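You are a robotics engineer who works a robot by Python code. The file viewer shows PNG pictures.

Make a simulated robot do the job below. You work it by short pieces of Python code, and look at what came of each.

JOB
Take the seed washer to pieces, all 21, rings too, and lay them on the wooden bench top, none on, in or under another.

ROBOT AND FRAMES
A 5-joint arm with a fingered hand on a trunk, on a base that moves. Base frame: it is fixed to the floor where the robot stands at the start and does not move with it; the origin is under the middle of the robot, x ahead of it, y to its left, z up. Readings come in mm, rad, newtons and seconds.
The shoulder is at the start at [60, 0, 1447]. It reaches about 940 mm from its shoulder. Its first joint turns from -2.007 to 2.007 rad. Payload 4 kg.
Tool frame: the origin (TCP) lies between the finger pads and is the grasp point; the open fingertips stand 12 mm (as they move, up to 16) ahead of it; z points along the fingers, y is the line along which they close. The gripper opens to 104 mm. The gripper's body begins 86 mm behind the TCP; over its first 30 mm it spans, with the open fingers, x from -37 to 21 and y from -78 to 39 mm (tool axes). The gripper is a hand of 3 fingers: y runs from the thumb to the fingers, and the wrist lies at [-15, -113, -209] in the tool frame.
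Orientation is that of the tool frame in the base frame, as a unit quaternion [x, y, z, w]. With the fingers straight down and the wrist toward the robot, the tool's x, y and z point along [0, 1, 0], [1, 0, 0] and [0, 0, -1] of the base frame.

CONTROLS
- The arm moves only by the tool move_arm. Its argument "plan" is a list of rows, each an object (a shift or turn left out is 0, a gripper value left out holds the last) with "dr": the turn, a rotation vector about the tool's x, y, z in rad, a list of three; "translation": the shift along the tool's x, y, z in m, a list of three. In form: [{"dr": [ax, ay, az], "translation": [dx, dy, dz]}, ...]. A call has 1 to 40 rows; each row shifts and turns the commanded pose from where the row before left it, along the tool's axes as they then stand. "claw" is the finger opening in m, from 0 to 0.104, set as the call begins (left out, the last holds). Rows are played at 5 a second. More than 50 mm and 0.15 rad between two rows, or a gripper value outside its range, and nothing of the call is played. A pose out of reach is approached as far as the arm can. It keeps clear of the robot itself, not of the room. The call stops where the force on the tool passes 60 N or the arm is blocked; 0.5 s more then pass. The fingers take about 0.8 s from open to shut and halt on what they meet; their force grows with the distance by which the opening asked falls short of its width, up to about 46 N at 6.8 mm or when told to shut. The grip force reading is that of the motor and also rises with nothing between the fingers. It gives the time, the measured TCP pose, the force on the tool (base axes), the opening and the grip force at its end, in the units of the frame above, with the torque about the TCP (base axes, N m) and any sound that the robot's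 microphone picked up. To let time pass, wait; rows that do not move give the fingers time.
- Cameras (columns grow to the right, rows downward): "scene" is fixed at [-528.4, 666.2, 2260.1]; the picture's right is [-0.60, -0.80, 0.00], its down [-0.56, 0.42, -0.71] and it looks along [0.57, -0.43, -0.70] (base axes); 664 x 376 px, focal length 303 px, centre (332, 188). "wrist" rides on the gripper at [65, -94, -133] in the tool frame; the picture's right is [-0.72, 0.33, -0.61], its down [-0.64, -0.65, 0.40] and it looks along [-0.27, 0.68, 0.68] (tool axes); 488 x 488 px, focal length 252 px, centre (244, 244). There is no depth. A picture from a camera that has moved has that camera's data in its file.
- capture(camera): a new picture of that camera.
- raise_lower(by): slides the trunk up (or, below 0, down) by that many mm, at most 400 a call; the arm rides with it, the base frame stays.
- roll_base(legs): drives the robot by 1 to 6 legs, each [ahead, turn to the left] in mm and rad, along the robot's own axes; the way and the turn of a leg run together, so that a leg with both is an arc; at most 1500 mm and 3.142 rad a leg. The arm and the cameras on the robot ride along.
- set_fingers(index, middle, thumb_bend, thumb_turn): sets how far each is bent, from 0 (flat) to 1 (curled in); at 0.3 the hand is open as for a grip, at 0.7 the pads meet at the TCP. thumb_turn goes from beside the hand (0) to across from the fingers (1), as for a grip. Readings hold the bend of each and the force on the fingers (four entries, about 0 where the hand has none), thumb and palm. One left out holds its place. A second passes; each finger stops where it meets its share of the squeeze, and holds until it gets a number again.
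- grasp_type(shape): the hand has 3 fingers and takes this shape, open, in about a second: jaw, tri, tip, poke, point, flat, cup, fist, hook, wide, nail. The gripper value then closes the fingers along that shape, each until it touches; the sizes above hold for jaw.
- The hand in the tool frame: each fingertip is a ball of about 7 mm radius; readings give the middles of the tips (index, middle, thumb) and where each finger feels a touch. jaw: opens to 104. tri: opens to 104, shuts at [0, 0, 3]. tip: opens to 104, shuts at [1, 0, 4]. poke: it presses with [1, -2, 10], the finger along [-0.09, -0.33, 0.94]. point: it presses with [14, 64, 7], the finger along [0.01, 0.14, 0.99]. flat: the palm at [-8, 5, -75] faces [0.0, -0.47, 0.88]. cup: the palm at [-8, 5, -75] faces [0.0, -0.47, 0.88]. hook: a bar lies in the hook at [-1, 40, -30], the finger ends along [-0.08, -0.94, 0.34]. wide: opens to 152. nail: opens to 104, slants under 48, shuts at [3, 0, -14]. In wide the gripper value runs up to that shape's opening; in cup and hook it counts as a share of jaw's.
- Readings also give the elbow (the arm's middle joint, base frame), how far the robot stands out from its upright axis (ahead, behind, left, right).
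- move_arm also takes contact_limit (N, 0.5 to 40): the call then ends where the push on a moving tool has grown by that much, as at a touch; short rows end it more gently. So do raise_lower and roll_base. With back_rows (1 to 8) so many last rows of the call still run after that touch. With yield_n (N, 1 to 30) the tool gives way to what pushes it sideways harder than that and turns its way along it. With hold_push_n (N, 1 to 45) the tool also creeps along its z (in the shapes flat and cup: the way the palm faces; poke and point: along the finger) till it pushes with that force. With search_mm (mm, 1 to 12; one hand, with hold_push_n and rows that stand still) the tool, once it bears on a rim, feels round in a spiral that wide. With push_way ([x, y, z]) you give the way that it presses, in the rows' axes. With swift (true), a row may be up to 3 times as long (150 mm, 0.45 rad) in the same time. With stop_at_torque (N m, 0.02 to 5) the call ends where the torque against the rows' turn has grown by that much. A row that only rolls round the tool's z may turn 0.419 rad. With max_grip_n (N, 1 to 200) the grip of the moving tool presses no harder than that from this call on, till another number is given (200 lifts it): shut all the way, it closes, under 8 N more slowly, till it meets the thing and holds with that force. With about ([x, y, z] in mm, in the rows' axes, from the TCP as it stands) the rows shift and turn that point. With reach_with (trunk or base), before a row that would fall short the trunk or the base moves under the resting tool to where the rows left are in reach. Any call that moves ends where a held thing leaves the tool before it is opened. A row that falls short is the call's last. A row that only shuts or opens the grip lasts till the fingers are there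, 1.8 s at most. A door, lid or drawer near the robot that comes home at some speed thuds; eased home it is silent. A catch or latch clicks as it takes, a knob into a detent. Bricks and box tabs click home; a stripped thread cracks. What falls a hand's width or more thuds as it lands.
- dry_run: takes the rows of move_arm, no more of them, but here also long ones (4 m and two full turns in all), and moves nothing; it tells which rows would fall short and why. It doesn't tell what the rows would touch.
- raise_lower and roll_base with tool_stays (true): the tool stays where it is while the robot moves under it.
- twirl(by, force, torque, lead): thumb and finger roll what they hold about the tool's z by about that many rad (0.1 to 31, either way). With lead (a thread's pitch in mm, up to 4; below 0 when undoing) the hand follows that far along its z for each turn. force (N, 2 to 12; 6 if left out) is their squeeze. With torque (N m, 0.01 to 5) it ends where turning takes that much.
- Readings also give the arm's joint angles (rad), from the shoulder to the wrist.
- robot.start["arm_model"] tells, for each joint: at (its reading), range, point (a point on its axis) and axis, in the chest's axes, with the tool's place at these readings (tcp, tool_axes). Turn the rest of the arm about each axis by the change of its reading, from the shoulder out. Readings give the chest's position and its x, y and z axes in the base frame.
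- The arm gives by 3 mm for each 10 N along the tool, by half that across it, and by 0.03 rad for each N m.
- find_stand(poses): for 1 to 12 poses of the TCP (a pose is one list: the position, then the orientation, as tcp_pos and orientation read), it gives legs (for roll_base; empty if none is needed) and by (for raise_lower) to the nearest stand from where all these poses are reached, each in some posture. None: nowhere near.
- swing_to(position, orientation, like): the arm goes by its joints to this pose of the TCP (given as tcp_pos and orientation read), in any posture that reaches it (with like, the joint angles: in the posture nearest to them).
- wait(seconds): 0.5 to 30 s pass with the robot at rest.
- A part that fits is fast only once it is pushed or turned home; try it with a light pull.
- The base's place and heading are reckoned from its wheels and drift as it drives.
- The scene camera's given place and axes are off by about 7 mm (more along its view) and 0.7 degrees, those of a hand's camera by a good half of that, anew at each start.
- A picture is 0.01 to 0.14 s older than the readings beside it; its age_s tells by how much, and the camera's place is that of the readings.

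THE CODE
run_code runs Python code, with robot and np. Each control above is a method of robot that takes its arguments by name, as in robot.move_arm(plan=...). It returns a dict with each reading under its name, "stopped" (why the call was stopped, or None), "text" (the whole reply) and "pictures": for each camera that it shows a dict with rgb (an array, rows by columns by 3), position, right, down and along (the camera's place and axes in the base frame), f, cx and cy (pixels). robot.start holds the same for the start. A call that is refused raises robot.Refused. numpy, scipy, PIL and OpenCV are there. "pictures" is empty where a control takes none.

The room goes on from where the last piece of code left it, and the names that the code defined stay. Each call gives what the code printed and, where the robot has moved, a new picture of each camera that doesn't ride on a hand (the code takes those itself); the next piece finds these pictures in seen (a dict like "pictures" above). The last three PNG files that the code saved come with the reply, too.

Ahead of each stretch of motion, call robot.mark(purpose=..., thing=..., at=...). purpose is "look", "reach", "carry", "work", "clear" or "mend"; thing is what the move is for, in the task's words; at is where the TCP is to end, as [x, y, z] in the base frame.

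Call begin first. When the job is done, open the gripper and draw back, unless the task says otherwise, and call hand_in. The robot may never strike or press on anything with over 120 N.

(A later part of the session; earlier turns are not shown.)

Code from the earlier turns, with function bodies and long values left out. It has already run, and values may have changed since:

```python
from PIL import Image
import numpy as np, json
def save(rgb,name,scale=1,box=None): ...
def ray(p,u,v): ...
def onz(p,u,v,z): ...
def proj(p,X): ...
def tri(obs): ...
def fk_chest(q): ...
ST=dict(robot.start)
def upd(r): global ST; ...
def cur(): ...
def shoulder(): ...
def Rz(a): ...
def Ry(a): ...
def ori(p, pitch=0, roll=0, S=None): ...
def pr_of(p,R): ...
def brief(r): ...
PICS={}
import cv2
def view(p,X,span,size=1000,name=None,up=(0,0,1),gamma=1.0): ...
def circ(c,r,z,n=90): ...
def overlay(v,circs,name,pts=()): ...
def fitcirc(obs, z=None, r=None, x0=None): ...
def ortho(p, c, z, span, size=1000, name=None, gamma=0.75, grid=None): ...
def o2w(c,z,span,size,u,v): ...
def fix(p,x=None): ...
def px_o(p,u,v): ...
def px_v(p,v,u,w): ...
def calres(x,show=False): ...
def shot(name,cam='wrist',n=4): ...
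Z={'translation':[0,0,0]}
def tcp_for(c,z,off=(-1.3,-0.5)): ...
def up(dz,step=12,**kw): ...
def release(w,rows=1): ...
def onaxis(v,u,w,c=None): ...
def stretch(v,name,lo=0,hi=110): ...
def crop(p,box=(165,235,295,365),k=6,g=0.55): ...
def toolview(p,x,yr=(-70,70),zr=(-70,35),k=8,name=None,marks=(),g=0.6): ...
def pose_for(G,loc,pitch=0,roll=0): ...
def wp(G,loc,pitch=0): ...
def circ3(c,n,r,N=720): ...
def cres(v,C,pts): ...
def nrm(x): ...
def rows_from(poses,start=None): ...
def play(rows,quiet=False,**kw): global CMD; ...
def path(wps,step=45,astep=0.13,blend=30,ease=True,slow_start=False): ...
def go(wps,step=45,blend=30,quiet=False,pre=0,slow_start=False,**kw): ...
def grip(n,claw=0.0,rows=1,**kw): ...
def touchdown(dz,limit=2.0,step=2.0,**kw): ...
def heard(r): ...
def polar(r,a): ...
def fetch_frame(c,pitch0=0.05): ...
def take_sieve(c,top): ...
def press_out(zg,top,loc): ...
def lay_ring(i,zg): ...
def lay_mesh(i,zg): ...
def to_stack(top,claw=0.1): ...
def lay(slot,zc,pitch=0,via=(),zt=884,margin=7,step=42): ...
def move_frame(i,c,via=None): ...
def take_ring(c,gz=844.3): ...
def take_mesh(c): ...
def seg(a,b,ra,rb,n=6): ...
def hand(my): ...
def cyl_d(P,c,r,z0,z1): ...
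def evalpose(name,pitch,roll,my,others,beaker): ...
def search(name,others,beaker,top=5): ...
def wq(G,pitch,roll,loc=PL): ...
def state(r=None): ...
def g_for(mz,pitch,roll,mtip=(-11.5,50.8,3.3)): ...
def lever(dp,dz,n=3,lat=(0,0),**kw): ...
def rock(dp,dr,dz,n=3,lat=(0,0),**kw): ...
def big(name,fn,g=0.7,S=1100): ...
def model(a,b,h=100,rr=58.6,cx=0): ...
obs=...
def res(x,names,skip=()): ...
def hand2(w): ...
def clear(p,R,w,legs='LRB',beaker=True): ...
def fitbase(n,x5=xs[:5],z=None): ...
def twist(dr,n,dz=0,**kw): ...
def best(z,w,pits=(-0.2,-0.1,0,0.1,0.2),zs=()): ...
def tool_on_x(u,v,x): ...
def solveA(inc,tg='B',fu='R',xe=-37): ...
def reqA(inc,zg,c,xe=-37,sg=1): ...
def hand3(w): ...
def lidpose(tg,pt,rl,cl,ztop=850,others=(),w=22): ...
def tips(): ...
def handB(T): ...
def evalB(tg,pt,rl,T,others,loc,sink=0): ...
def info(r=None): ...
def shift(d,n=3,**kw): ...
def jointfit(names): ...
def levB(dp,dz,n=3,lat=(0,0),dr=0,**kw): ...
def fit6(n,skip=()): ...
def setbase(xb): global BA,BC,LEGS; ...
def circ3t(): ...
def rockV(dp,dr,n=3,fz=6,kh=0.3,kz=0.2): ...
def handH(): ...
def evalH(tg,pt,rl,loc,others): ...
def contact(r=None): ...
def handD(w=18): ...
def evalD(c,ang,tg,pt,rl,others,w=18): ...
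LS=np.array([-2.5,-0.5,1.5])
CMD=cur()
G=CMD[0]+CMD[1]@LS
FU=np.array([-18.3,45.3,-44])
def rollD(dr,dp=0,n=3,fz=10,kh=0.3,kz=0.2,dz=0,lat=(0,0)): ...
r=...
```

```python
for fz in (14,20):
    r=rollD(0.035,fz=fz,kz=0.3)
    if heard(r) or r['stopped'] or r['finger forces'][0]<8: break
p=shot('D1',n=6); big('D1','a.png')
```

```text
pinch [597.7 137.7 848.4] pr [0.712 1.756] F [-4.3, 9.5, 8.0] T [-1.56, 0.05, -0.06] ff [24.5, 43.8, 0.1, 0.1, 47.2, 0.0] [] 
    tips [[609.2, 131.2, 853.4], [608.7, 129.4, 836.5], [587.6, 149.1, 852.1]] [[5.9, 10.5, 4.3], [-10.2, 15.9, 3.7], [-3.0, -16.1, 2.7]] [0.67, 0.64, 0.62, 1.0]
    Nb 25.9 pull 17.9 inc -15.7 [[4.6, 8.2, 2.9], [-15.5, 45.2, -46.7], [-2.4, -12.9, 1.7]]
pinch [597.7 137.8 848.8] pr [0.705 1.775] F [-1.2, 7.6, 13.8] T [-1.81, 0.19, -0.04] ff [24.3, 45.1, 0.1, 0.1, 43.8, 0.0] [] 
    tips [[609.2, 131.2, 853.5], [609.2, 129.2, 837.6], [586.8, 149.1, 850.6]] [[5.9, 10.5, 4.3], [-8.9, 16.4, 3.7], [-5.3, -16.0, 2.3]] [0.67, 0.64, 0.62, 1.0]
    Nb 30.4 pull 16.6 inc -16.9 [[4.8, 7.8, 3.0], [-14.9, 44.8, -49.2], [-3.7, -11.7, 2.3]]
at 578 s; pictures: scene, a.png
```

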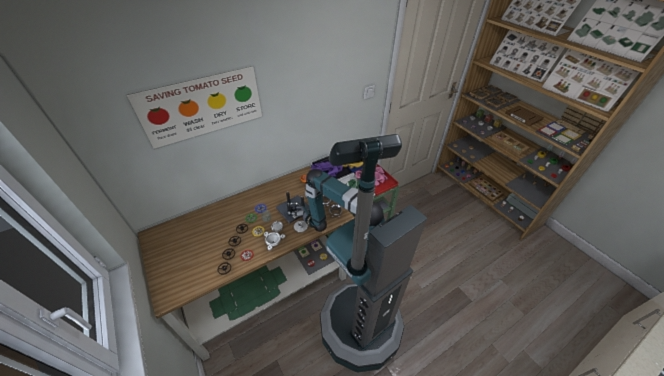

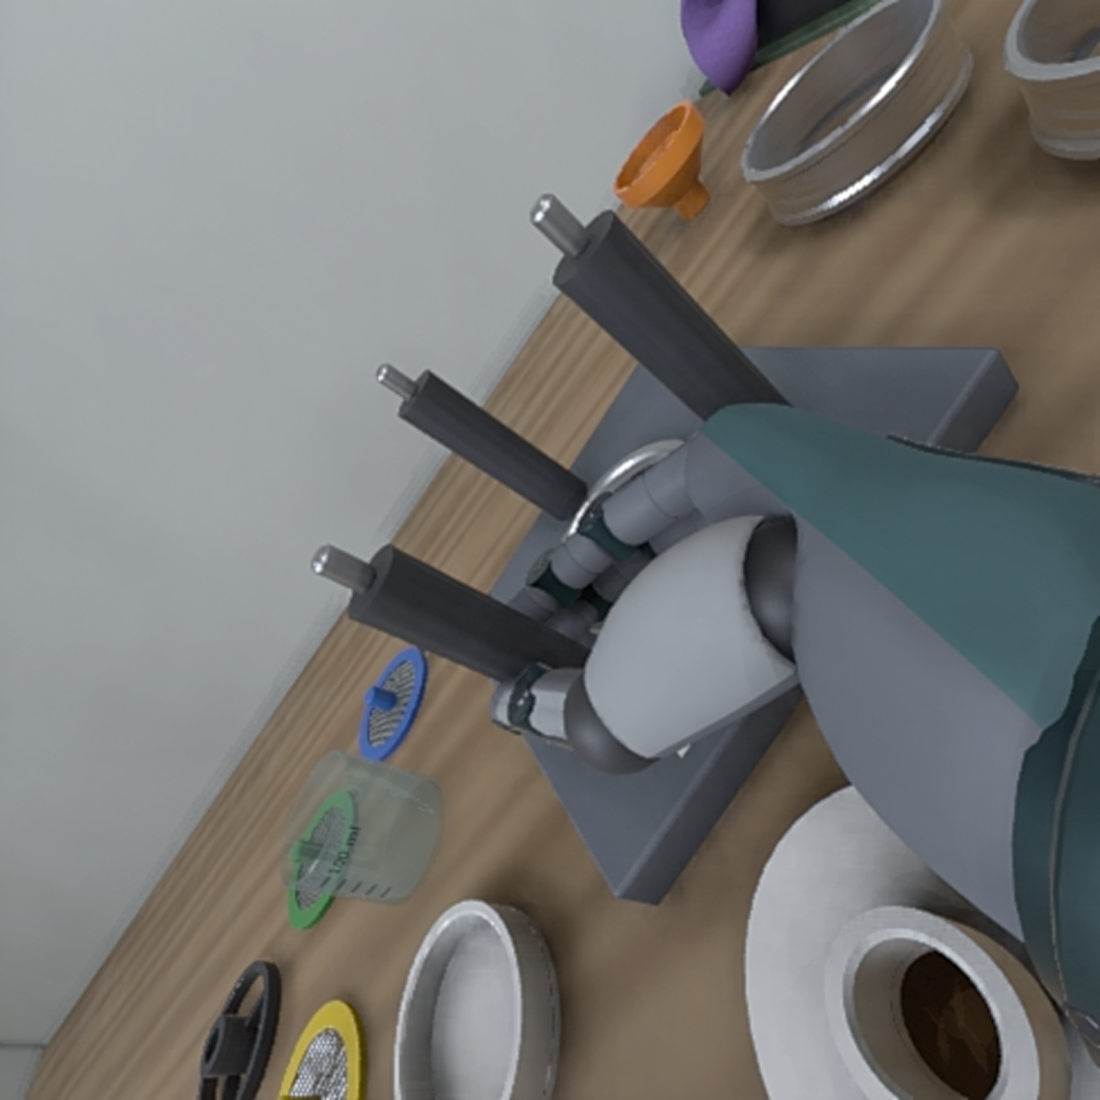

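```python
for fz in (10,14):
    r=rollD(0.05,fz=fz,kz=0.25)
    if heard(r) or r['stopped'] or r['finger forces'][0]<8: break
```

```text
pinch [597.2 136.4 851.2] pr [0.706 1.839] F [1.5, 0.0, 9.4] T [-1.7, 0.27, -0.09] ff [24.4, 45.0, 0.0, 0.1, 41.5, 0.0] [] 
    tips [[608.7, 129.4, 855.3], [608.5, 128.4, 839.4], [585.6, 146.3, 851.7]] [[5.9, 10.5, 4.3], [-8.9, 16.4, 3.7], [-7.2, -15.0, 0.7]] [0.67, 0.63, 0.62, 1.0]
    Nb 29.1 pull 19.7 inc -19.7 [[4.9, 7.6, 3.2], [-14.2, 43.4, -47.5], [-6.1, -10.8, 1.4]]
pinch [598.  136.8 852. ] pr [0.699 1.875] F [3.3, -8.4, 10.0] T [-2.13, 0.29, 0.1] ff [25.6, 50.0, 0.1, 0.0, 41.0, 0.0] [] 
    tips [[609.6, 129.6, 855.7], [610.0, 128.6, 840.6], [586.3, 146.7, 851.2]] [[5.9, 10.5, 4.3], [-7.8, 17.0, 3.9], [-8.8, -14.5, 0.5]] [0.67, 0.63, 0.62, 1.0]
    Nb 36.7 pull 26.7 inc -21.5 [[4.8, 8.0, 3.7], [-14.6, 42.5, -46.4], [-7.1, -9.2, 1.5]]
at 580 s; pictures: scene
```

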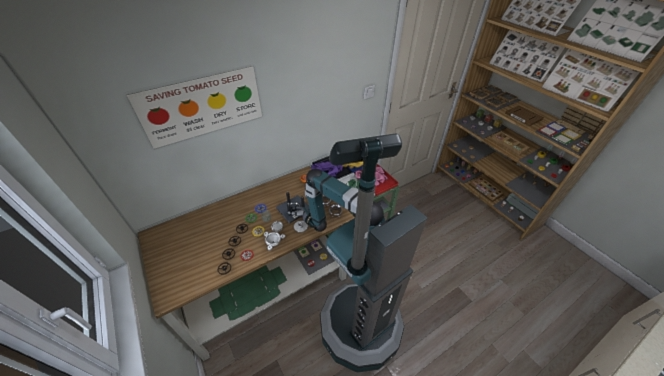

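```python
p=shot('D2',n=6); big('D2','a.png')
```

```text
at 580 s; pictures: a.png
```

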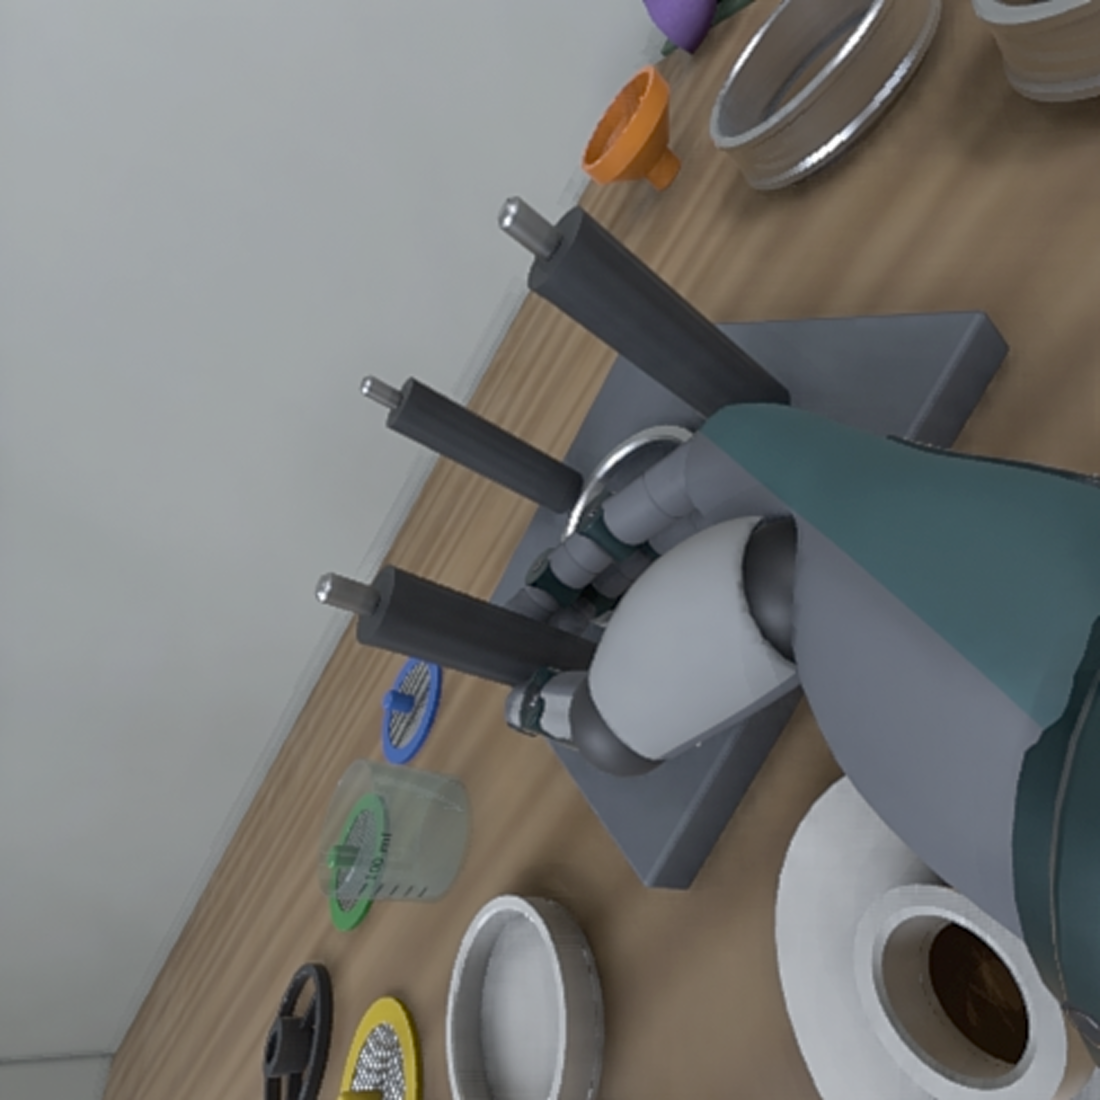

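```python
obs['D1']=dict(FL=(615,896),FR=(997,350),pL=(321,561),pB=(383,374),pR=(542,209))
obs['D2']=dict(FL=(647,885),FR=(984,313),pL=(325,588),pB=(367,386),pR=(509,213))
for n in ('D0','D1','D2'): fit6(n)
for n in ('D0','D1','D2'): fit6(n,('pL',))
```

```text
D0 [623.251  89.966 818.634   0.002   0.011   0.024] [ 3.8 -0.7  1.6  0.4 -0.   3.6 -1.3 -2.  -0.4 -0.5 -2.9 -0.8]
{'FL': [543.7, 169.9, 819.7], 'FR': [547.6, 6.3, 819.4], 'BL': [699.0, 173.6, 817.9], 'BR': [702.8, 10.0, 817.6], 'pL': [594.4, 138.4, 917.1], 'pR': [596.7, 39.9, 916.9], 'pB': [680.8, 91.1, 916.1]}
D1 [623.231  89.242 819.321  -0.002   0.014   0.019] [ 2.7 -0.1  0.2  2.4 -0.8 -1.6  1.1 -0.8 -2.5 -0.2]
{'FL': [544.0, 169.6, 820.3], 'FR': [547.2, 5.9, 820.6], 'BL': [699.3, 172.6, 818.1], 'BR': [702.4, 8.9, 818.3], 'pL': [594.8, 138.1, 917.7], 'pR': [596.8, 39.6, 917.9], 'pB': [681.1, 90.5, 916.6]}
D2 [622.417  89.758 818.943  -0.002   0.011   0.021] [ 1.8 -0.2  0.1  1.6 -0.7 -0.8  0.8 -0.5 -1.6 -0.3]
{'FL': [543.0, 169.9, 819.6], 'FR': [546.5, 6.3, 820.0], 'BL': [698.3, 173.2, 817.9], 'BR': [701.8, 9.6, 818.3], 'pL': [593.6, 138.6, 917.2], 'pR': [595.7, 40.1, 917.4], 'pB': [679.9, 91.2, 916.4]}
D0 [623.09   90.103 818.898   0.007   0.015   0.027] [ 2.3 -0.7  1.5  1.7 -0.3  2.8 -2.1 -5.1 -0.2 -1.  -2.6 -2.3]
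{'FL': [543.3, 169.8, 820.7], 'FR': [547.7, 6.2, 819.5], 'BL': [698.5, 174.0, 818.3], 'BR': [702.9, 10.4, 817.1], 'pL': [594.5, 137.9, 917.8], 'pR': [597.1, 39.4, 917.0], 'pB': [681.0, 90.9, 916.1]}
D1 [623.107  89.456 819.369   0.005   0.021   0.025] [ 1.4  0.4 -0.8  1.6 -1.7 -5.2  1.9 -0.7 -1.7 -1.6]
{'FL': [543.4, 169.3, 821.4], 'FR': [547.6, 5.7, 820.5], 'BL': [698.6, 173.2, 818.2], 'BR': [702.8, 9.6, 817.3], 'pL': [595.1, 137.4, 918.3], 'pR': [597.6, 39.0, 917.7], 'pB': [681.6, 90.4, 916.3]}
D2 [622.365  89.86  818.97    0.001   0.014   0.024] [ 1.1  0.1 -0.4  1.3 -1.3 -2.4  1.2 -0.5 -1.3 -1.1]
{'FL': [542.8, 169.8, 820.1], 'FR': [546.7, 6.2, 819.9], 'BL': [698.0, 173.5, 818.0], 'BR': [701.9, 9.9, 817.8], 'pL': [593.7, 138.3, 917.5], 'pR': [596.0, 39.9, 917.4], 'pB': [680.1, 91.1, 916.3]}
at 580 s; pictures: none, as the robot has not moved
```

```python
for fz in (18,20,22):
    r=rollD(0.06,fz=fz,kz=0.25,n=2)
    if heard(r) or r['stopped'] or r['finger forces'][0]<8: break
```

```text
pinch [598.2 137.2 852.1] pr [0.7   1.944] F [-0.7, -2.2, 8.5] T [-1.5, 0.53, 0.0] ff [31.6, 34.7, 0.1, 0.0, 44.2, 5.3] [] 
    tips [[610.7, 128.9, 856.3], [609.4, 128.6, 844.3], [586.6, 147.3, 852.2]] [[7.4, 11.1, 4.5], [-3.8, 15.5, 3.0], [-8.8, -14.5, 0.5]] [0.68, 0.63, 0.62, 1.0]
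    Nb 27.7 pull 19.2 inc -24.7 [[5.0, 8.5, 2.3], [-10.3, 42.1, -47.1], [-7.2, -9.8, -0.1]]
pinch [598.9 137.4 854.8] pr [0.697 1.971] F [2.2, -2.8, 14.9] T [-2.99, 0.39, 0.24] ff [25.6, 63.1, 0.0, 0.0, 46.7, 1.9] [] 
    tips [[609.8, 129.6, 857.7], [611.1, 129.8, 845.6], [587.6, 146.8, 852.6]] [[5.9, 10.1, 3.7], [-4.7, 16.2, 4.2], [-10.8, -12.7, 0.1]] [0.68, 0.63, 0.62, 1.0]
    Nb 54.8 pull 39.9 inc -26.1 [[3.8, 7.5, 3.3], [-11.1, 43.0, -45.8], [-9.1, -10.1, 0.9]]
pinch [599.7 137.3 857.2] pr [0.693 2.033] F [1.0, -2.0, 23.7] T [-2.58, 0.76, 0.12] ff [21.9, 54.9, 0.0, 0.0, 40.9, 3.9] [] 
    tips [[609.0, 128.8, 860.8], [610.1, 130.7, 847.3], [587.6, 147.5, 852.0]] [[6.7, 8.8, 2.5], [-5.5, 14.9, 3.5], [-14.6, -11.8, -0.5]] [0.7, 0.64, 0.63, 1.0]
    Nb 50.8 pull 27.1 inc -29.0 [[3.8, 5.9, 2.6], [-10.7, 43.0, -46.4], [-13.6, -7.4, -0.1]]
at 582 s; pictures: scene
```

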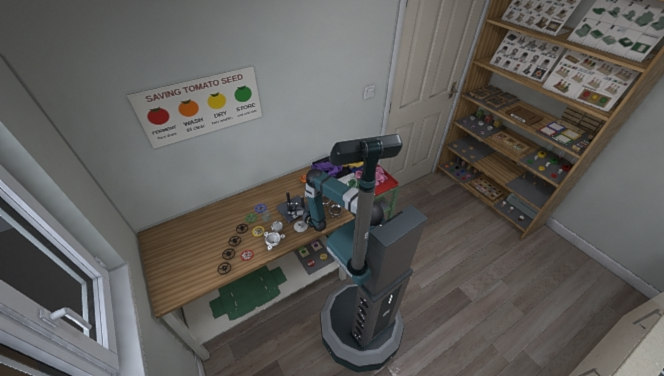

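```python
robot.mark(purpose='work',thing='left leg, twisted against the base',at=[620,150,868])
print(CMD[0]+CMD[1]@LS,pr_of(*CMD))
cL=np.array([597.3,138.2]); G0=CMD[0]+CMD[1]@LS; pt0,rl0=pr_of(*CMD)
P=[pose_for(G0+(np.r_[cL,858]-G0)*f,LS,pt0+(0.72-pt0)*f,rl0+(1.8-rl0)*f) for f in (0.25,0.6,1)]
r=play(rows_from(P),claw=0.0,max_grip_n=20,quiet=True); info(r)
P=[pose_for(np.r_[cL,858+8*f],LS,0.72,1.8-0.32*f) for f in (0.1,0.4,0.7,1)]
r=play(rows_from(P),claw=0.03,max_grip_n=10,quiet=True); info(r)
r=grip(10); info(r)
```

```text
[598.998 139.347 855.337] (np.float64(0.7249870099177042), np.float64(2.1200951221557944))
pinch [599.5 136.6 856. ] pr [0.716 1.804] F [6.3, 0.3, 0.4] T [-0.03, -0.13, -0.07] ff [15.6, 8.0, 0.0, 0.0, 19.4, 0.0] [] 
    tips [[611.1, 129.2, 859.2], [611.4, 128.9, 843.4], [587.4, 147.9, 852.2]] [[4.7, 11.4, 4.0], [-10.2, 16.6, 4.5], [-11.2, -15.1, 1.5]] [0.67, 0.63, 0.63, 1.0]
pinch [595.9 137.8 863.3] pr [0.714 1.484] F [-0.1, 0.3, 0.0] T [-0.01, 0.0, 0.0] ff [0.0, 0.0, 0.1, 0.0, 0.0, 0.1] [] 
    tips [[617.0, 124.9, 870.1], [612.4, 123.8, 852.5], [580.6, 154.2, 865.1]] [[6.6, 23.3, 4.2], [-11.6, 21.7, 4.2], [-1.6, -22.9, 3.2]] [0.58, 0.58, 0.59, 1.0]
{'time_s': 586.4, 'stopped': None, 'tcp_pos': [596.7, 137.8, 866.7], 'contact_force': [0.8, -0.3, 0.5], 'ft_torque': [-0.03, 0.0, 0.01], 'gripper_width': 17.0, 'grip_force': 10.2, 'finger forces': [5.5, 4.9, 0.0, 0.0, 9.5, 0.1]}
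   tips [[6.6, 15.1, 4.1], [-10.7, 16.6, 4.0], [0.1, -16.3, 2.7]] touch [[5.8, 12.0, 3.0], [-12.0, 12.1, 4.1], [0.2, -10.3, 2.9]]
pinch [596.8 138.9 864. ] pr [0.714 1.485] F [0.45, -0.3, -0.01] T [-0.03, 0.0, 0.01] ff [5.5, 4.9, 0.0, 0.0, 9.5, 0.1] [] 
    tips [[611.8, 131.5, 871.3], [609.5, 128.3, 854.4], [586.4, 150.7, 867.2]] [[6.6, 15.1, 4.1], [-10.7, 16.6, 4.0], [0.1, -16.3, 2.7]] [0.64, 0.62, 0.64, 1.0]
at 586 s; pictures: scene
```

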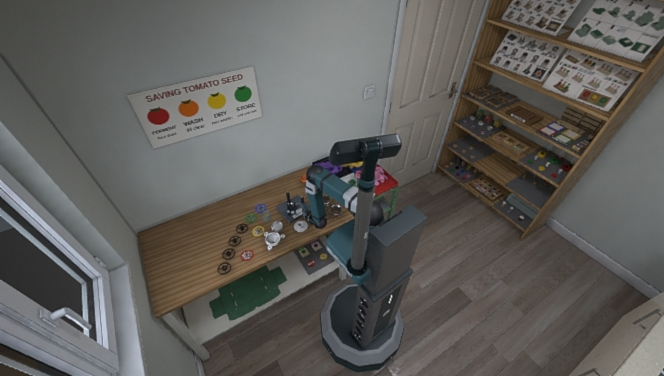

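```python
r=play([Z,Z],claw=0.0,max_grip_n=200,quiet=True); r=upd(robot.wait(seconds=0.6)); info(r)
p=shot('T0',n=4)
LC=np.array([-2.5,-0.3,3.3])
def dragT(d,n=3):
    G=CMD[0]+CMD[1]@LS; pt,rl=pr_of(*CMD); poses=[pose_for(G+np.r_[d,0]*i/n,LS,pt,rl) for i in range(1,n+1)]
    r=play(rows_from(poses),quiet=True); globals()['CMD']=poses[-1]; info(r)
    p,R=cur(); F=np.array(r['contact_force']); print('    torque about leg',(np.array(r['ft_torque'])+np.cross(R@-LC/1000,F)).round(2),r['touch']); return r
for i in range(3):
    r=dragT(np.array([11.,5.5]))
    if r['finger forces'][4]<20: break
p=shot('T1',n=6); big('T1','a.png'); big('T0','b.png')
```

```text
pinch [597.1 138.3 863.9] pr [0.714 1.483] F [1.53, 5.01, -0.37] T [-0.08, 0.02, 0.01] ff [24.8, 16.2, 0.1, 0.1, 40.4, 0.0] [] 
    tips [[610.6, 130.4, 871.0], [610.4, 128.8, 857.1], [589.9, 148.8, 867.4]] [[6.0, 14.4, 2.9], [-7.8, 16.1, 4.6], [0.9, -13.1, 3.7]] [0.66, 0.64, 0.65, 1.0]
pinch [604.2 140.4 862.5] pr [0.71  1.481] F [-6.8, 4.3, -0.1] T [-0.05, -0.07, -0.17] ff [21.7, 15.1, 0.0, 0.0, 45.3, 0.1] [] 
    tips [[616.8, 133.9, 871.1], [616.0, 130.1, 856.0], [597.0, 150.9, 866.0]] [[7.5, 12.7, 2.9], [-7.8, 15.5, 3.0], [0.9, -13.1, 3.7]] [0.68, 0.65, 0.64, 1.0]
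    torque about leg [-0.06 -0.09 -0.19] [[6.2, 9.2, 1.1], [-8.6, 11.7, 2.3], [0.9, -10.5, -1.2]]
pinch [616.4 148.8 862.4] pr [0.71  1.481] F [-7.2, 6.3, 0.1] T [-0.06, -0.06, -0.24] ff [2.0, 0.0, 0.1, 0.0, 10.4, 0.1] [] 
    tips [[620.4, 146.7, 870.1], [615.2, 144.5, 856.5], [614.5, 148.7, 865.4]] [[5.5, 3.4, 0.8], [-9.0, 1.8, -1.2], [0.1, -2.0, -0.5]] [0.72, 0.73, 0.68, 1.0]
    torque about leg [-0.08 -0.08 -0.27] [[5.7, 15.0, -20.9], None, [1.1, -6.3, -23.2]]
at 590 s; pictures: scene, a.png, b.png
```

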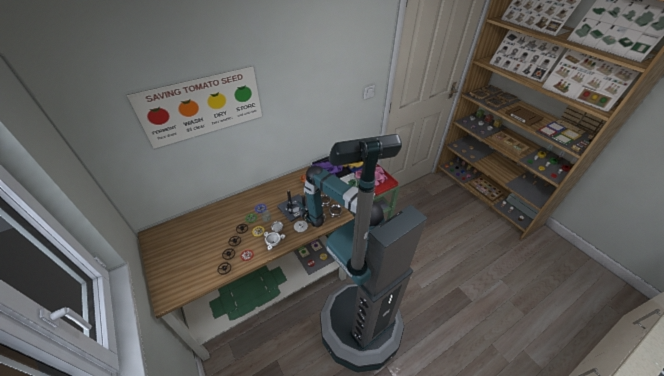

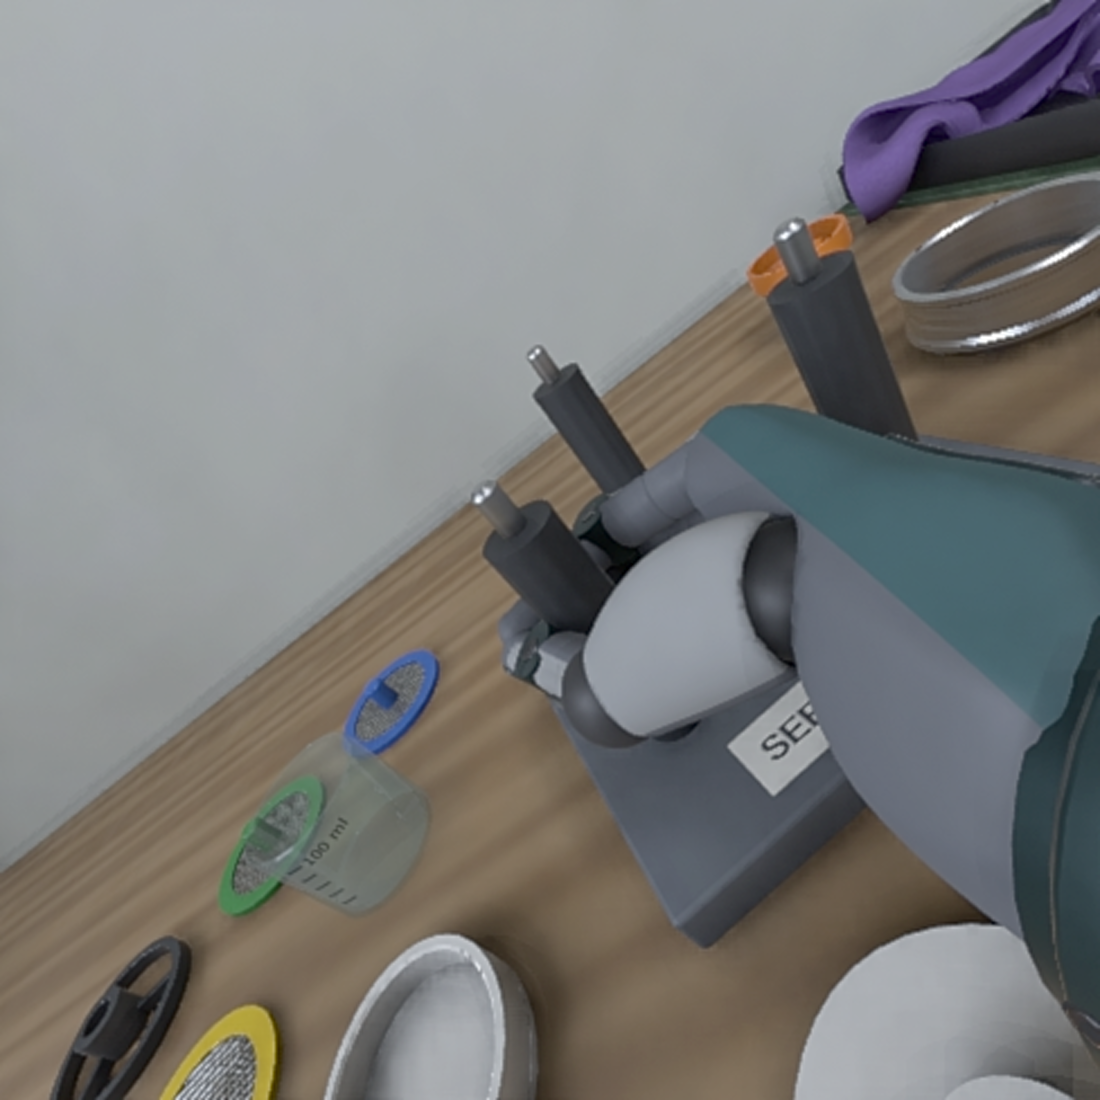

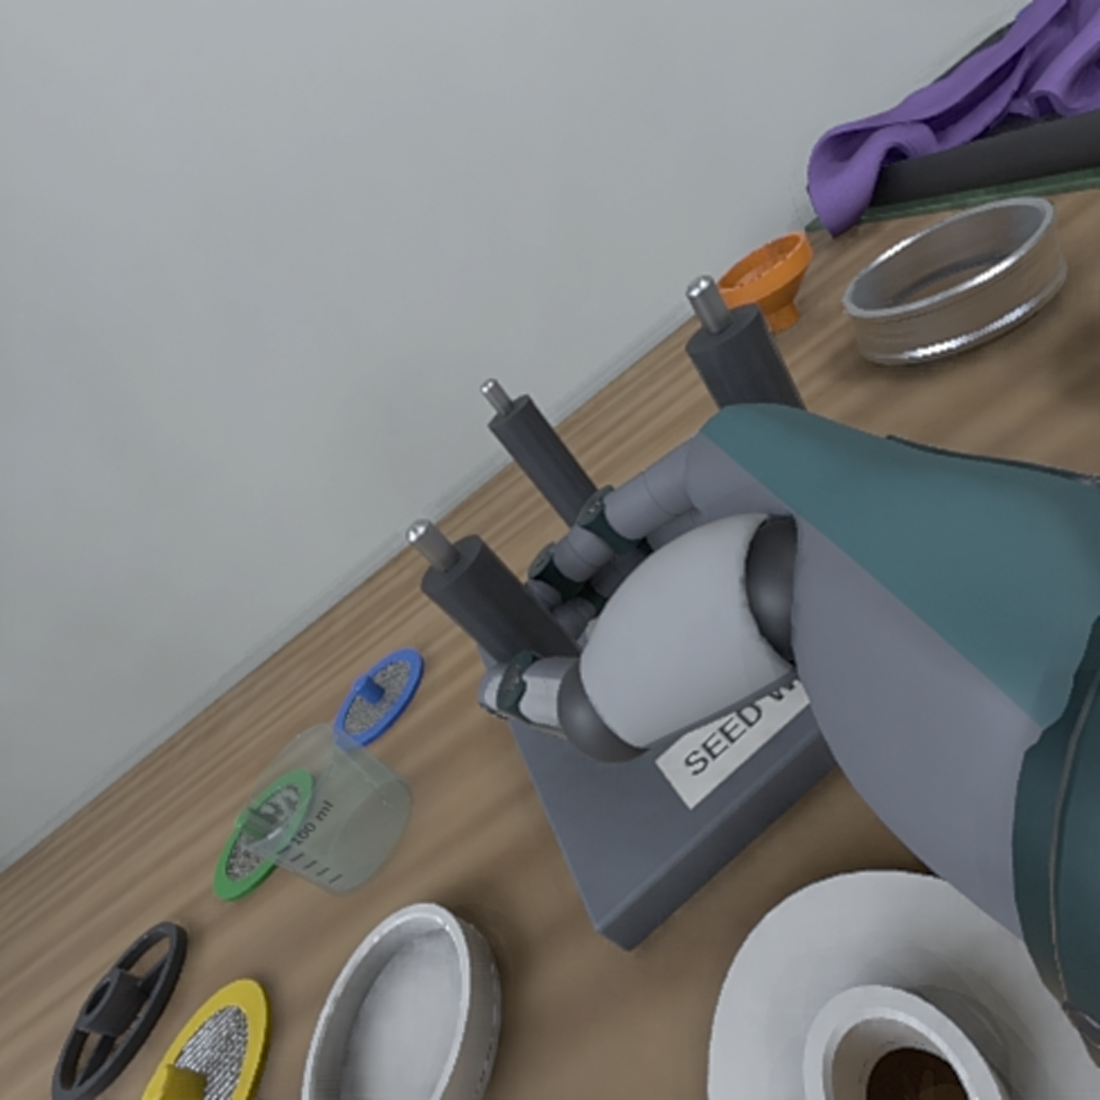

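```python
shot('U0','scene'); shot('U1','wrist')
big('U1','u1.png')
im=PICS['U0']['rgb']; Image.fromarray(cv2.resize(im,(1992,1128),interpolation=cv2.INTER_CUBIC)).save('u0.png')
print(ST['text'])
print(robot.start['text'])
print(robot.start['arm_model'])
```

```text
time_s: 590.0
tcp_pos: [616.3, 147.7, 865.1]
orientation: [0.721, 0.303, 0.559, -0.275]
contact_force: [-7.2, 6.3, 0.1]
ft_torque: [-0.06, -0.06, -0.24]
gripper_width: 6.7
grip_force: 45.9
shape: jaw
bend: [0.72, 0.73, 0.68, 1.0]
finger forces: [2.0, 0.0, 0.1, 0.0, 10.4, 0.1]
fingertips: [[5.5, 3.4, 0.8], [-9.0, 1.8, -1.2], [0.1, -2.0, -0.5]]
touch: [[5.7, 15.0, -20.9], -, [1.1, -6.3, -23.2]]
joint angles: [-0.194, 1.386, 0.0, 1.857, 0.0, -1.456, 1.48]
elbow: [393.7, 65.1, 1262.9]
joints allow a turn about the tool's z of: [0.349, 0.0]
trunk travel left (down, up): [-748.0, 242.0]
robot x, y, heading: [-3.3, -3.2, 0.001]
stands out: [635.0, 286.0, 326.0, 326.0]
chest position: [-0.6, 0.9, 1234.5]
chest axes: [[1.0, 0.0, 0.0007], [0.0, 1.0, -0.0006], [-0.0007, 0.0006, 1.0]]
time_s: 0.0
tcp_pos: [275.2, 170.6, 1019.0]
orientation: [0.464, 0.886, 0.001, -0.003]
contact_force: [-0.5, 0.0, 0.6]
ft_torque: [0.02, 0.01, 0.0]
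gripper_width: 103.7
grip_force: 0.0
shape: jaw
bend: [0.3, 0.3, 0.3, 0.97]
finger forces: [0.0, 0.0, 0.0, 0.1, 0.0, 0.0]
fingertips: [[5.7, 58.1, 3.5], [-10.5, 58.5, 5.0], [-0.9, -58.9, 2.9]]
joint angles: [-0.613, 1.173, 0.0, 2.559, 0.0, -1.236, 0.01]
elbow: [330.4, 189.8, 1542.2]
trunk travel left (down, up): [-960.0, 30.0]
robot x, y, heading: [-3.3, -3.2, 0.001]
stands out: [411.0, 286.0, 326.0, 326.0]
chest position: [0.2, 0.2, 1446.2]
chest axes: [[1.0, 0.0, 0.0], [0.0, 1.0, -0.0002], [0.0, 0.0002, 1.0]]
{'at': [-0.61209, 1.17234, 0.0, 2.55935, 0.0, -1.23587, 0.00995], 'range': [[-1.95477, 1.95477], [-0.31416, 2.70526], [0.0, 0.0], [0.03491, 2.56563], [0.0, 0.0], [-2.00713, 2.00713], [-3.00197, 3.00197]], 'point': [[60.0, -0.2, -99.9], [60.0, -0.2, 0.1], [136.8, 53.7, 39.6], [327.8, 187.8, 97.3], [301.6, 169.4, -17.8], [191.7, 92.3, -218.2], [226.2, 116.5, -274.1]], 'axis': [[0.0, 0.0002, -1.0], [-0.5746, 0.8184, 0.0001], [0.0, 0.0, 0.0], [-0.5746, 0.8184, 0.0001], [0.0, 0.0, 0.0], [-0.5746, 0.8184, 0.0001], [0.4926, 0.3459, -0.7986]], 'slides': [False, False, False, False, False, False, False], 'tcp': [275.8, 170.3, -427.3], 'tool_axes': [[-0.568, 0.823, 0.0061], [0.823, 0.568, 0.0001], [-0.0034, 0.0051, -1.0]]}
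at 590 s; pictures: u1.png, u0.png
```

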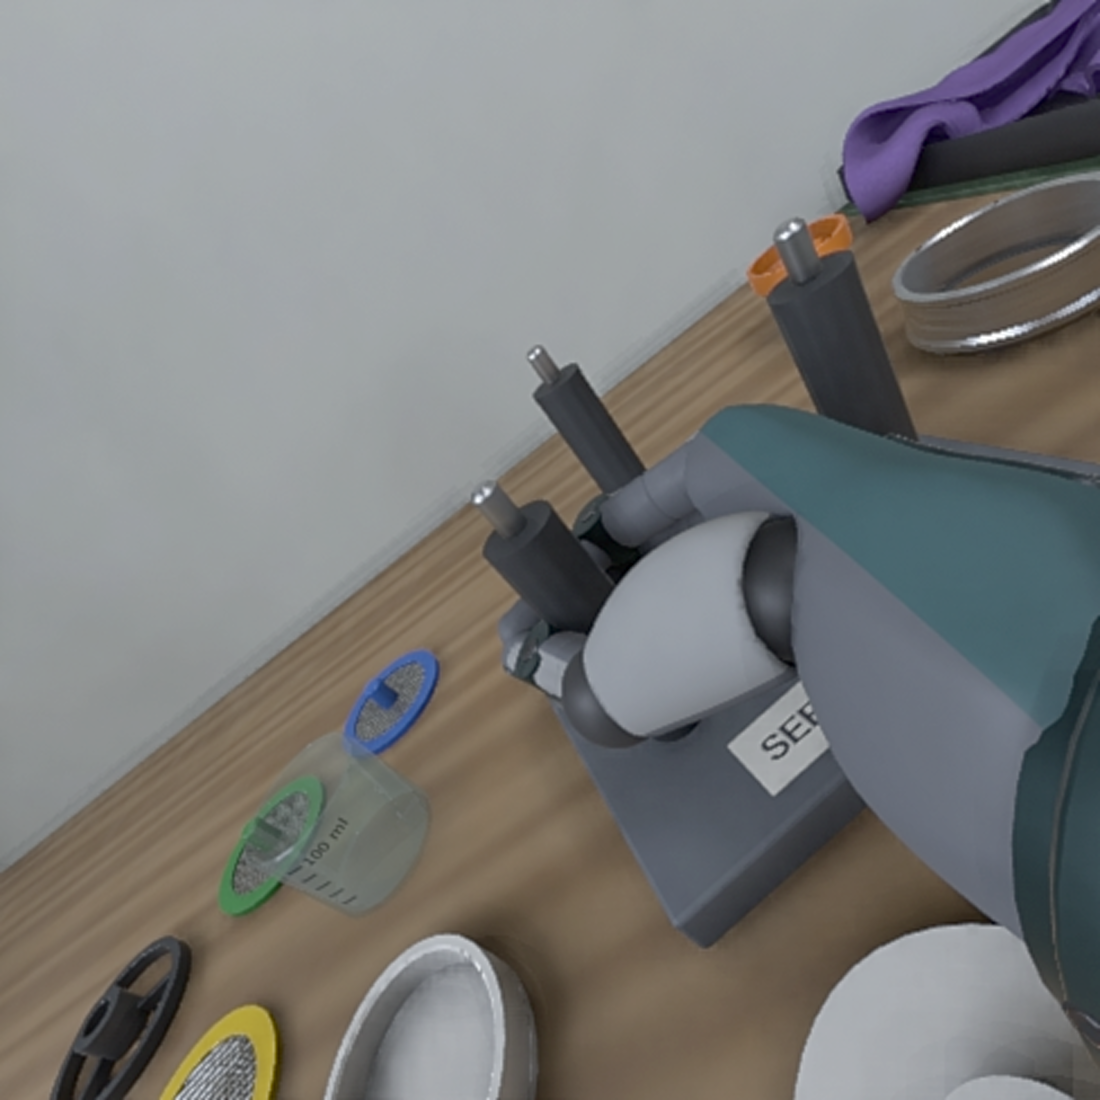

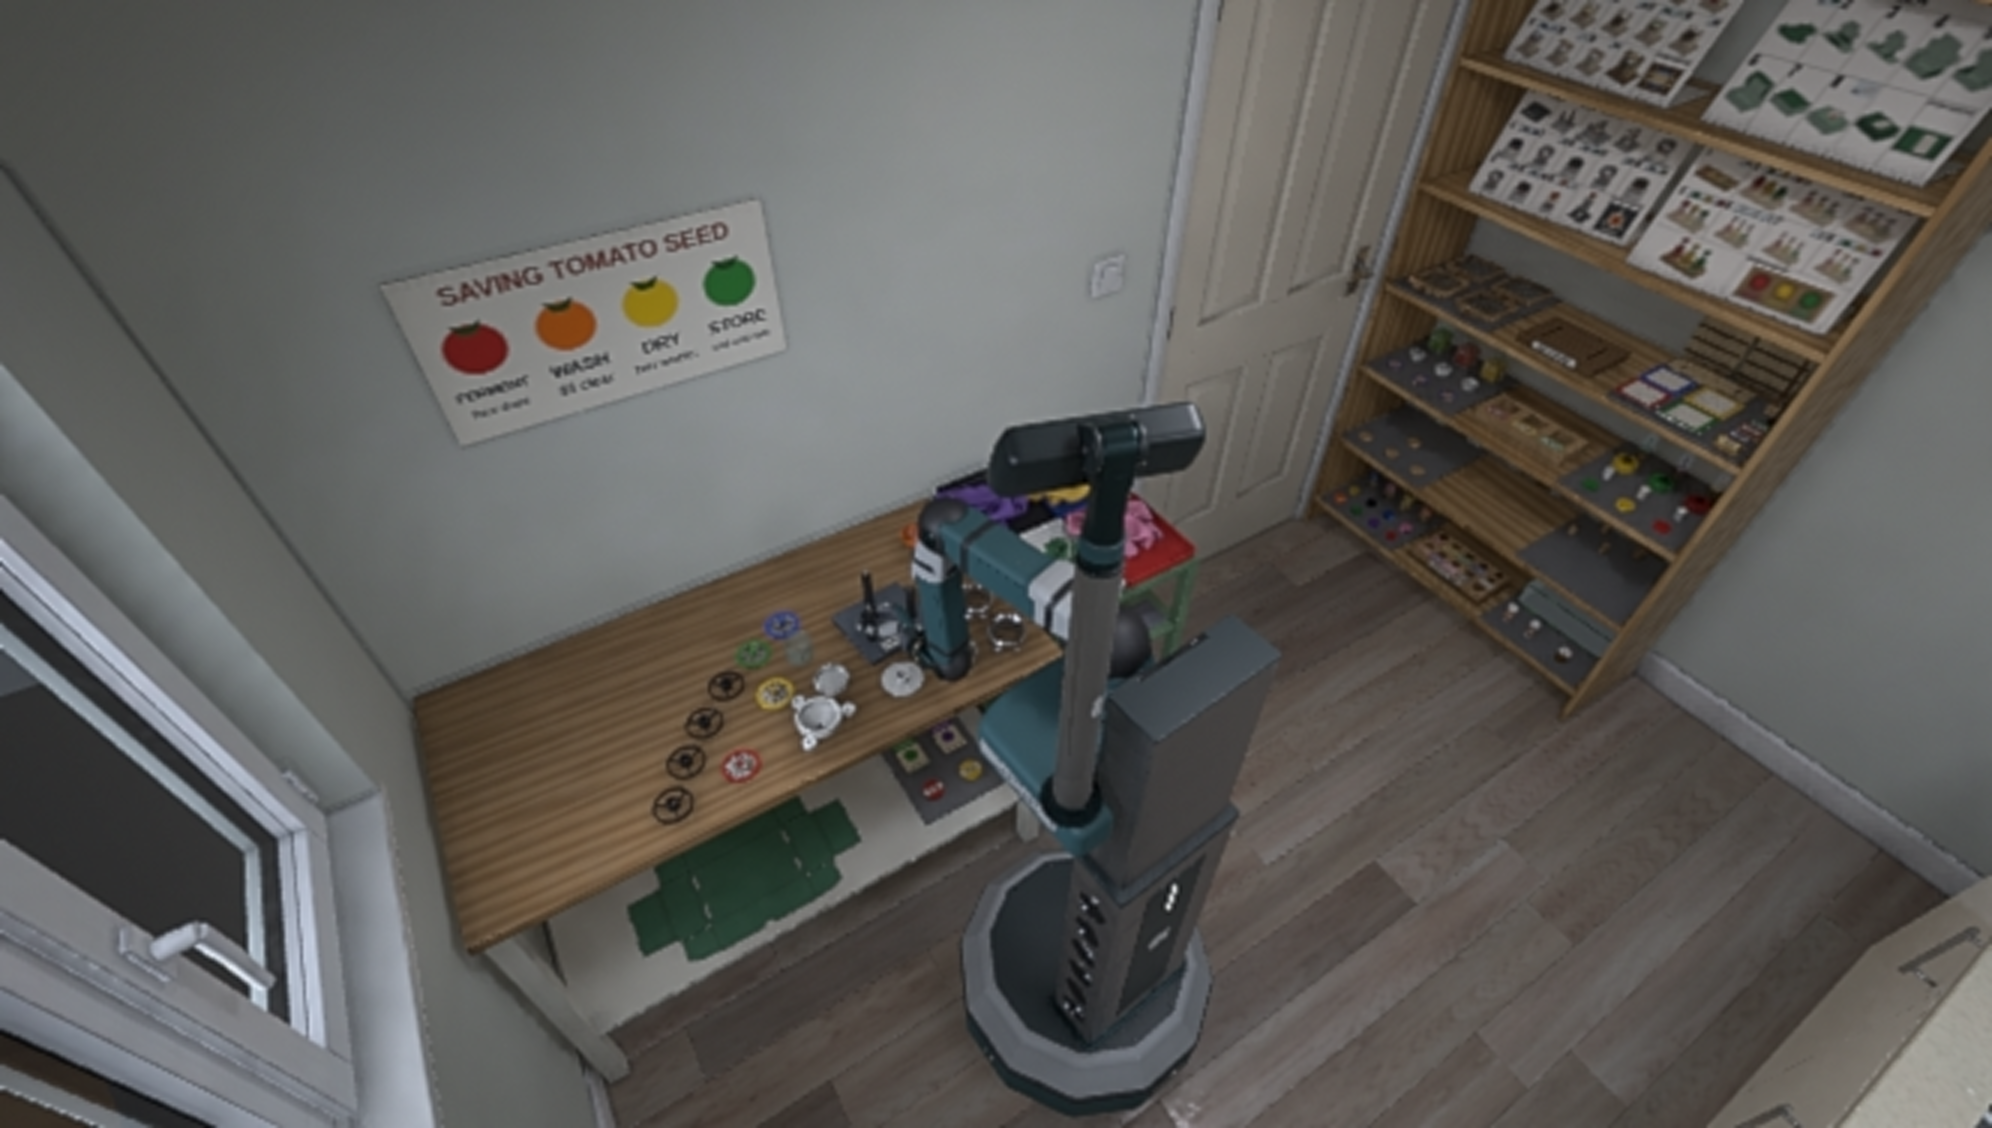

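```python
shot('U1','wrist',n=16)
p=PICS['U1']
a=view(p,(597.5,39,895),70,size=700,gamma=0.5)['rgb']; b=view(p,(597,138,895),70,size=700,gamma=0.5)['rgb']; c=view(p,(681,91,895),70,size=700,gamma=0.5)['rgb']
Image.fromarray(np.hstack([a,b,c])).save('z.png')
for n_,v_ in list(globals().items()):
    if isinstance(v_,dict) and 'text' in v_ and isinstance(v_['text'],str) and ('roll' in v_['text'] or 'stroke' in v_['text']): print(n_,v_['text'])
print(list(PICS.keys()))
```

```text
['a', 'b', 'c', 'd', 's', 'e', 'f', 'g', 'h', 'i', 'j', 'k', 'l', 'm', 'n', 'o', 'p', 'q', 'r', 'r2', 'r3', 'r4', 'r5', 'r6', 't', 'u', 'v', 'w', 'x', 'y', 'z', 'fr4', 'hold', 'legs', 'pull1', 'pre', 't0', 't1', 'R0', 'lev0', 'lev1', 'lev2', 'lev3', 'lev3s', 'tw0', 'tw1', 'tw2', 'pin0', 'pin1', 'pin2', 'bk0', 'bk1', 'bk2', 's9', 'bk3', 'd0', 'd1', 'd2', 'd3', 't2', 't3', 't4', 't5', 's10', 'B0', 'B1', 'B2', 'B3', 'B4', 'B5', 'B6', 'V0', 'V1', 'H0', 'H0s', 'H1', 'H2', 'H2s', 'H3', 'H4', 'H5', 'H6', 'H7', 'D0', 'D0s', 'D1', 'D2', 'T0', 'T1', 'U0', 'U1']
at 590 s; pictures: none, as the robot has not moved
```

View z.png

```text
The path z.png is not an absolute path, it should start with `/`. Maybe you meant /z.png?
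```

```python
import os
print(os.getcwd())
Image.fromarray(np.hstack([a,b,c])).save('z1.png')
ims=[cv2.resize((255*(PICS[n]['rgb']/255.)**0.6).astype(np.uint8),(700,700),interpolation=cv2.INTER_CUBIC) for n in ['tw0','tw1','tw2']]
Image.fromarray(np.hstack(ims)).save('z2.png')
```

```text
/workdir/runs/start0
at 590 s; pictures: none, as the robot has not moved
```

View /workdir/runs/start0/z1.png

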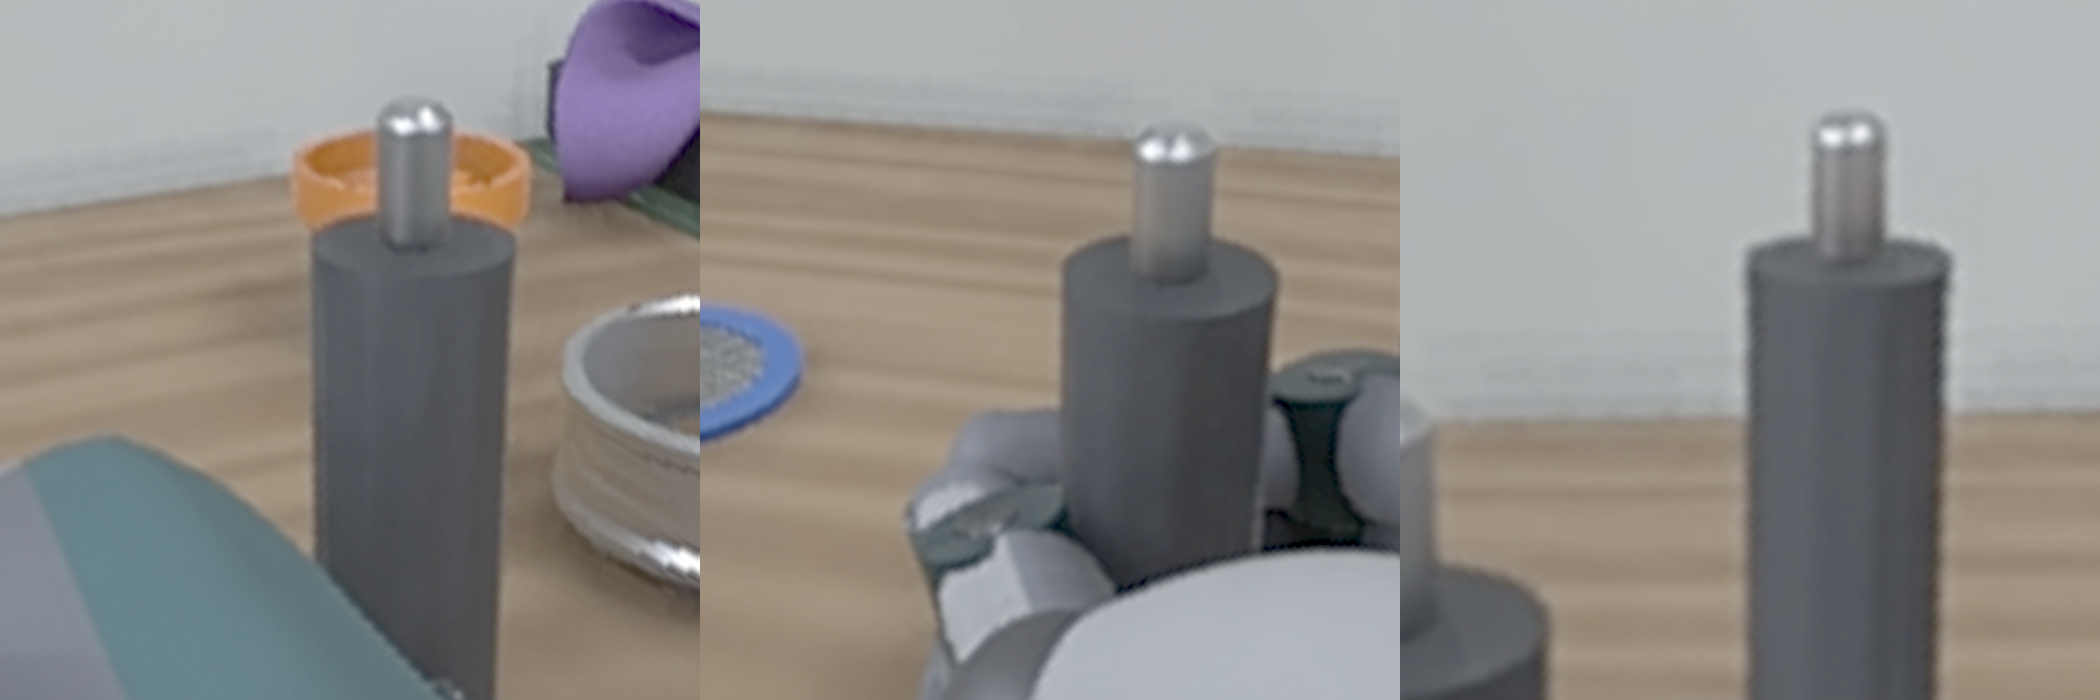

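View /workdir/runs/start0/z2.png

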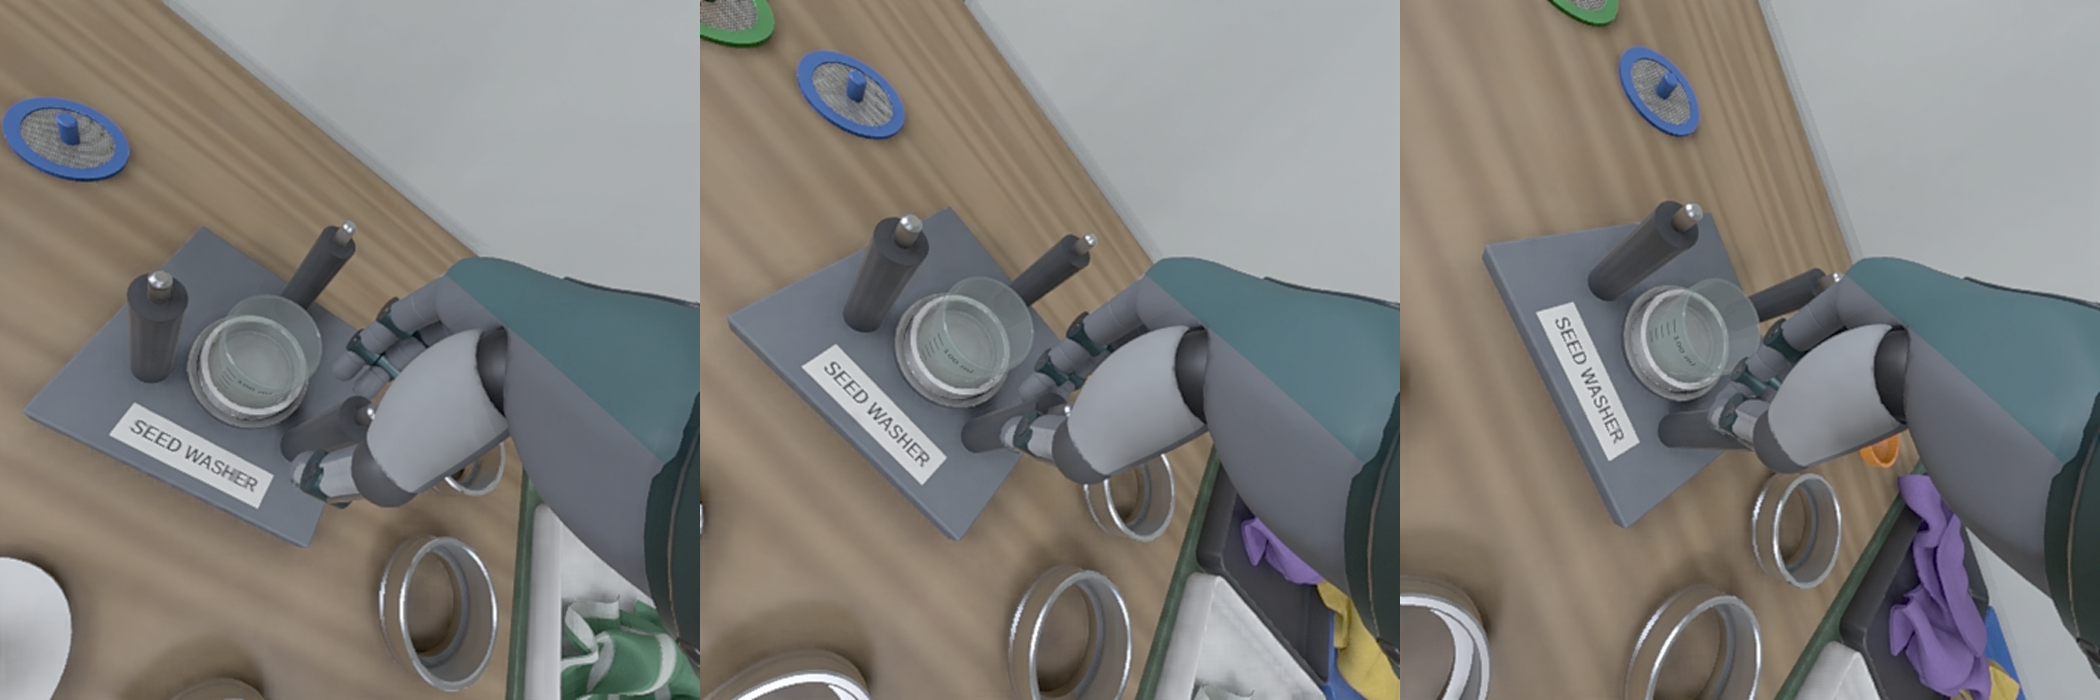

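```python
fr=[robot.capture(camera='wrist')['pictures']['wrist']['rgb'].astype(np.float32) for i in range(40)]
avg=np.mean(fr,0); print(np.std(fr,0).mean())
p=dict(PICS['U1']); p['rgb']=avg
outs=[]
for X in [(598.5,39,885),(599,138,888),(681,91,885)]:
    q=view(p,X,50,size=600)['rgb'].mean(2)
    m=np.median(q[300:500,230:370]); outs.append(np.clip((q-m)*9+128,0,255).astype(np.uint8))
Image.fromarray(np.hstack(outs)).save('u3.png')
```

```text
3.7238898
at 590 s; pictures: u3.png
```

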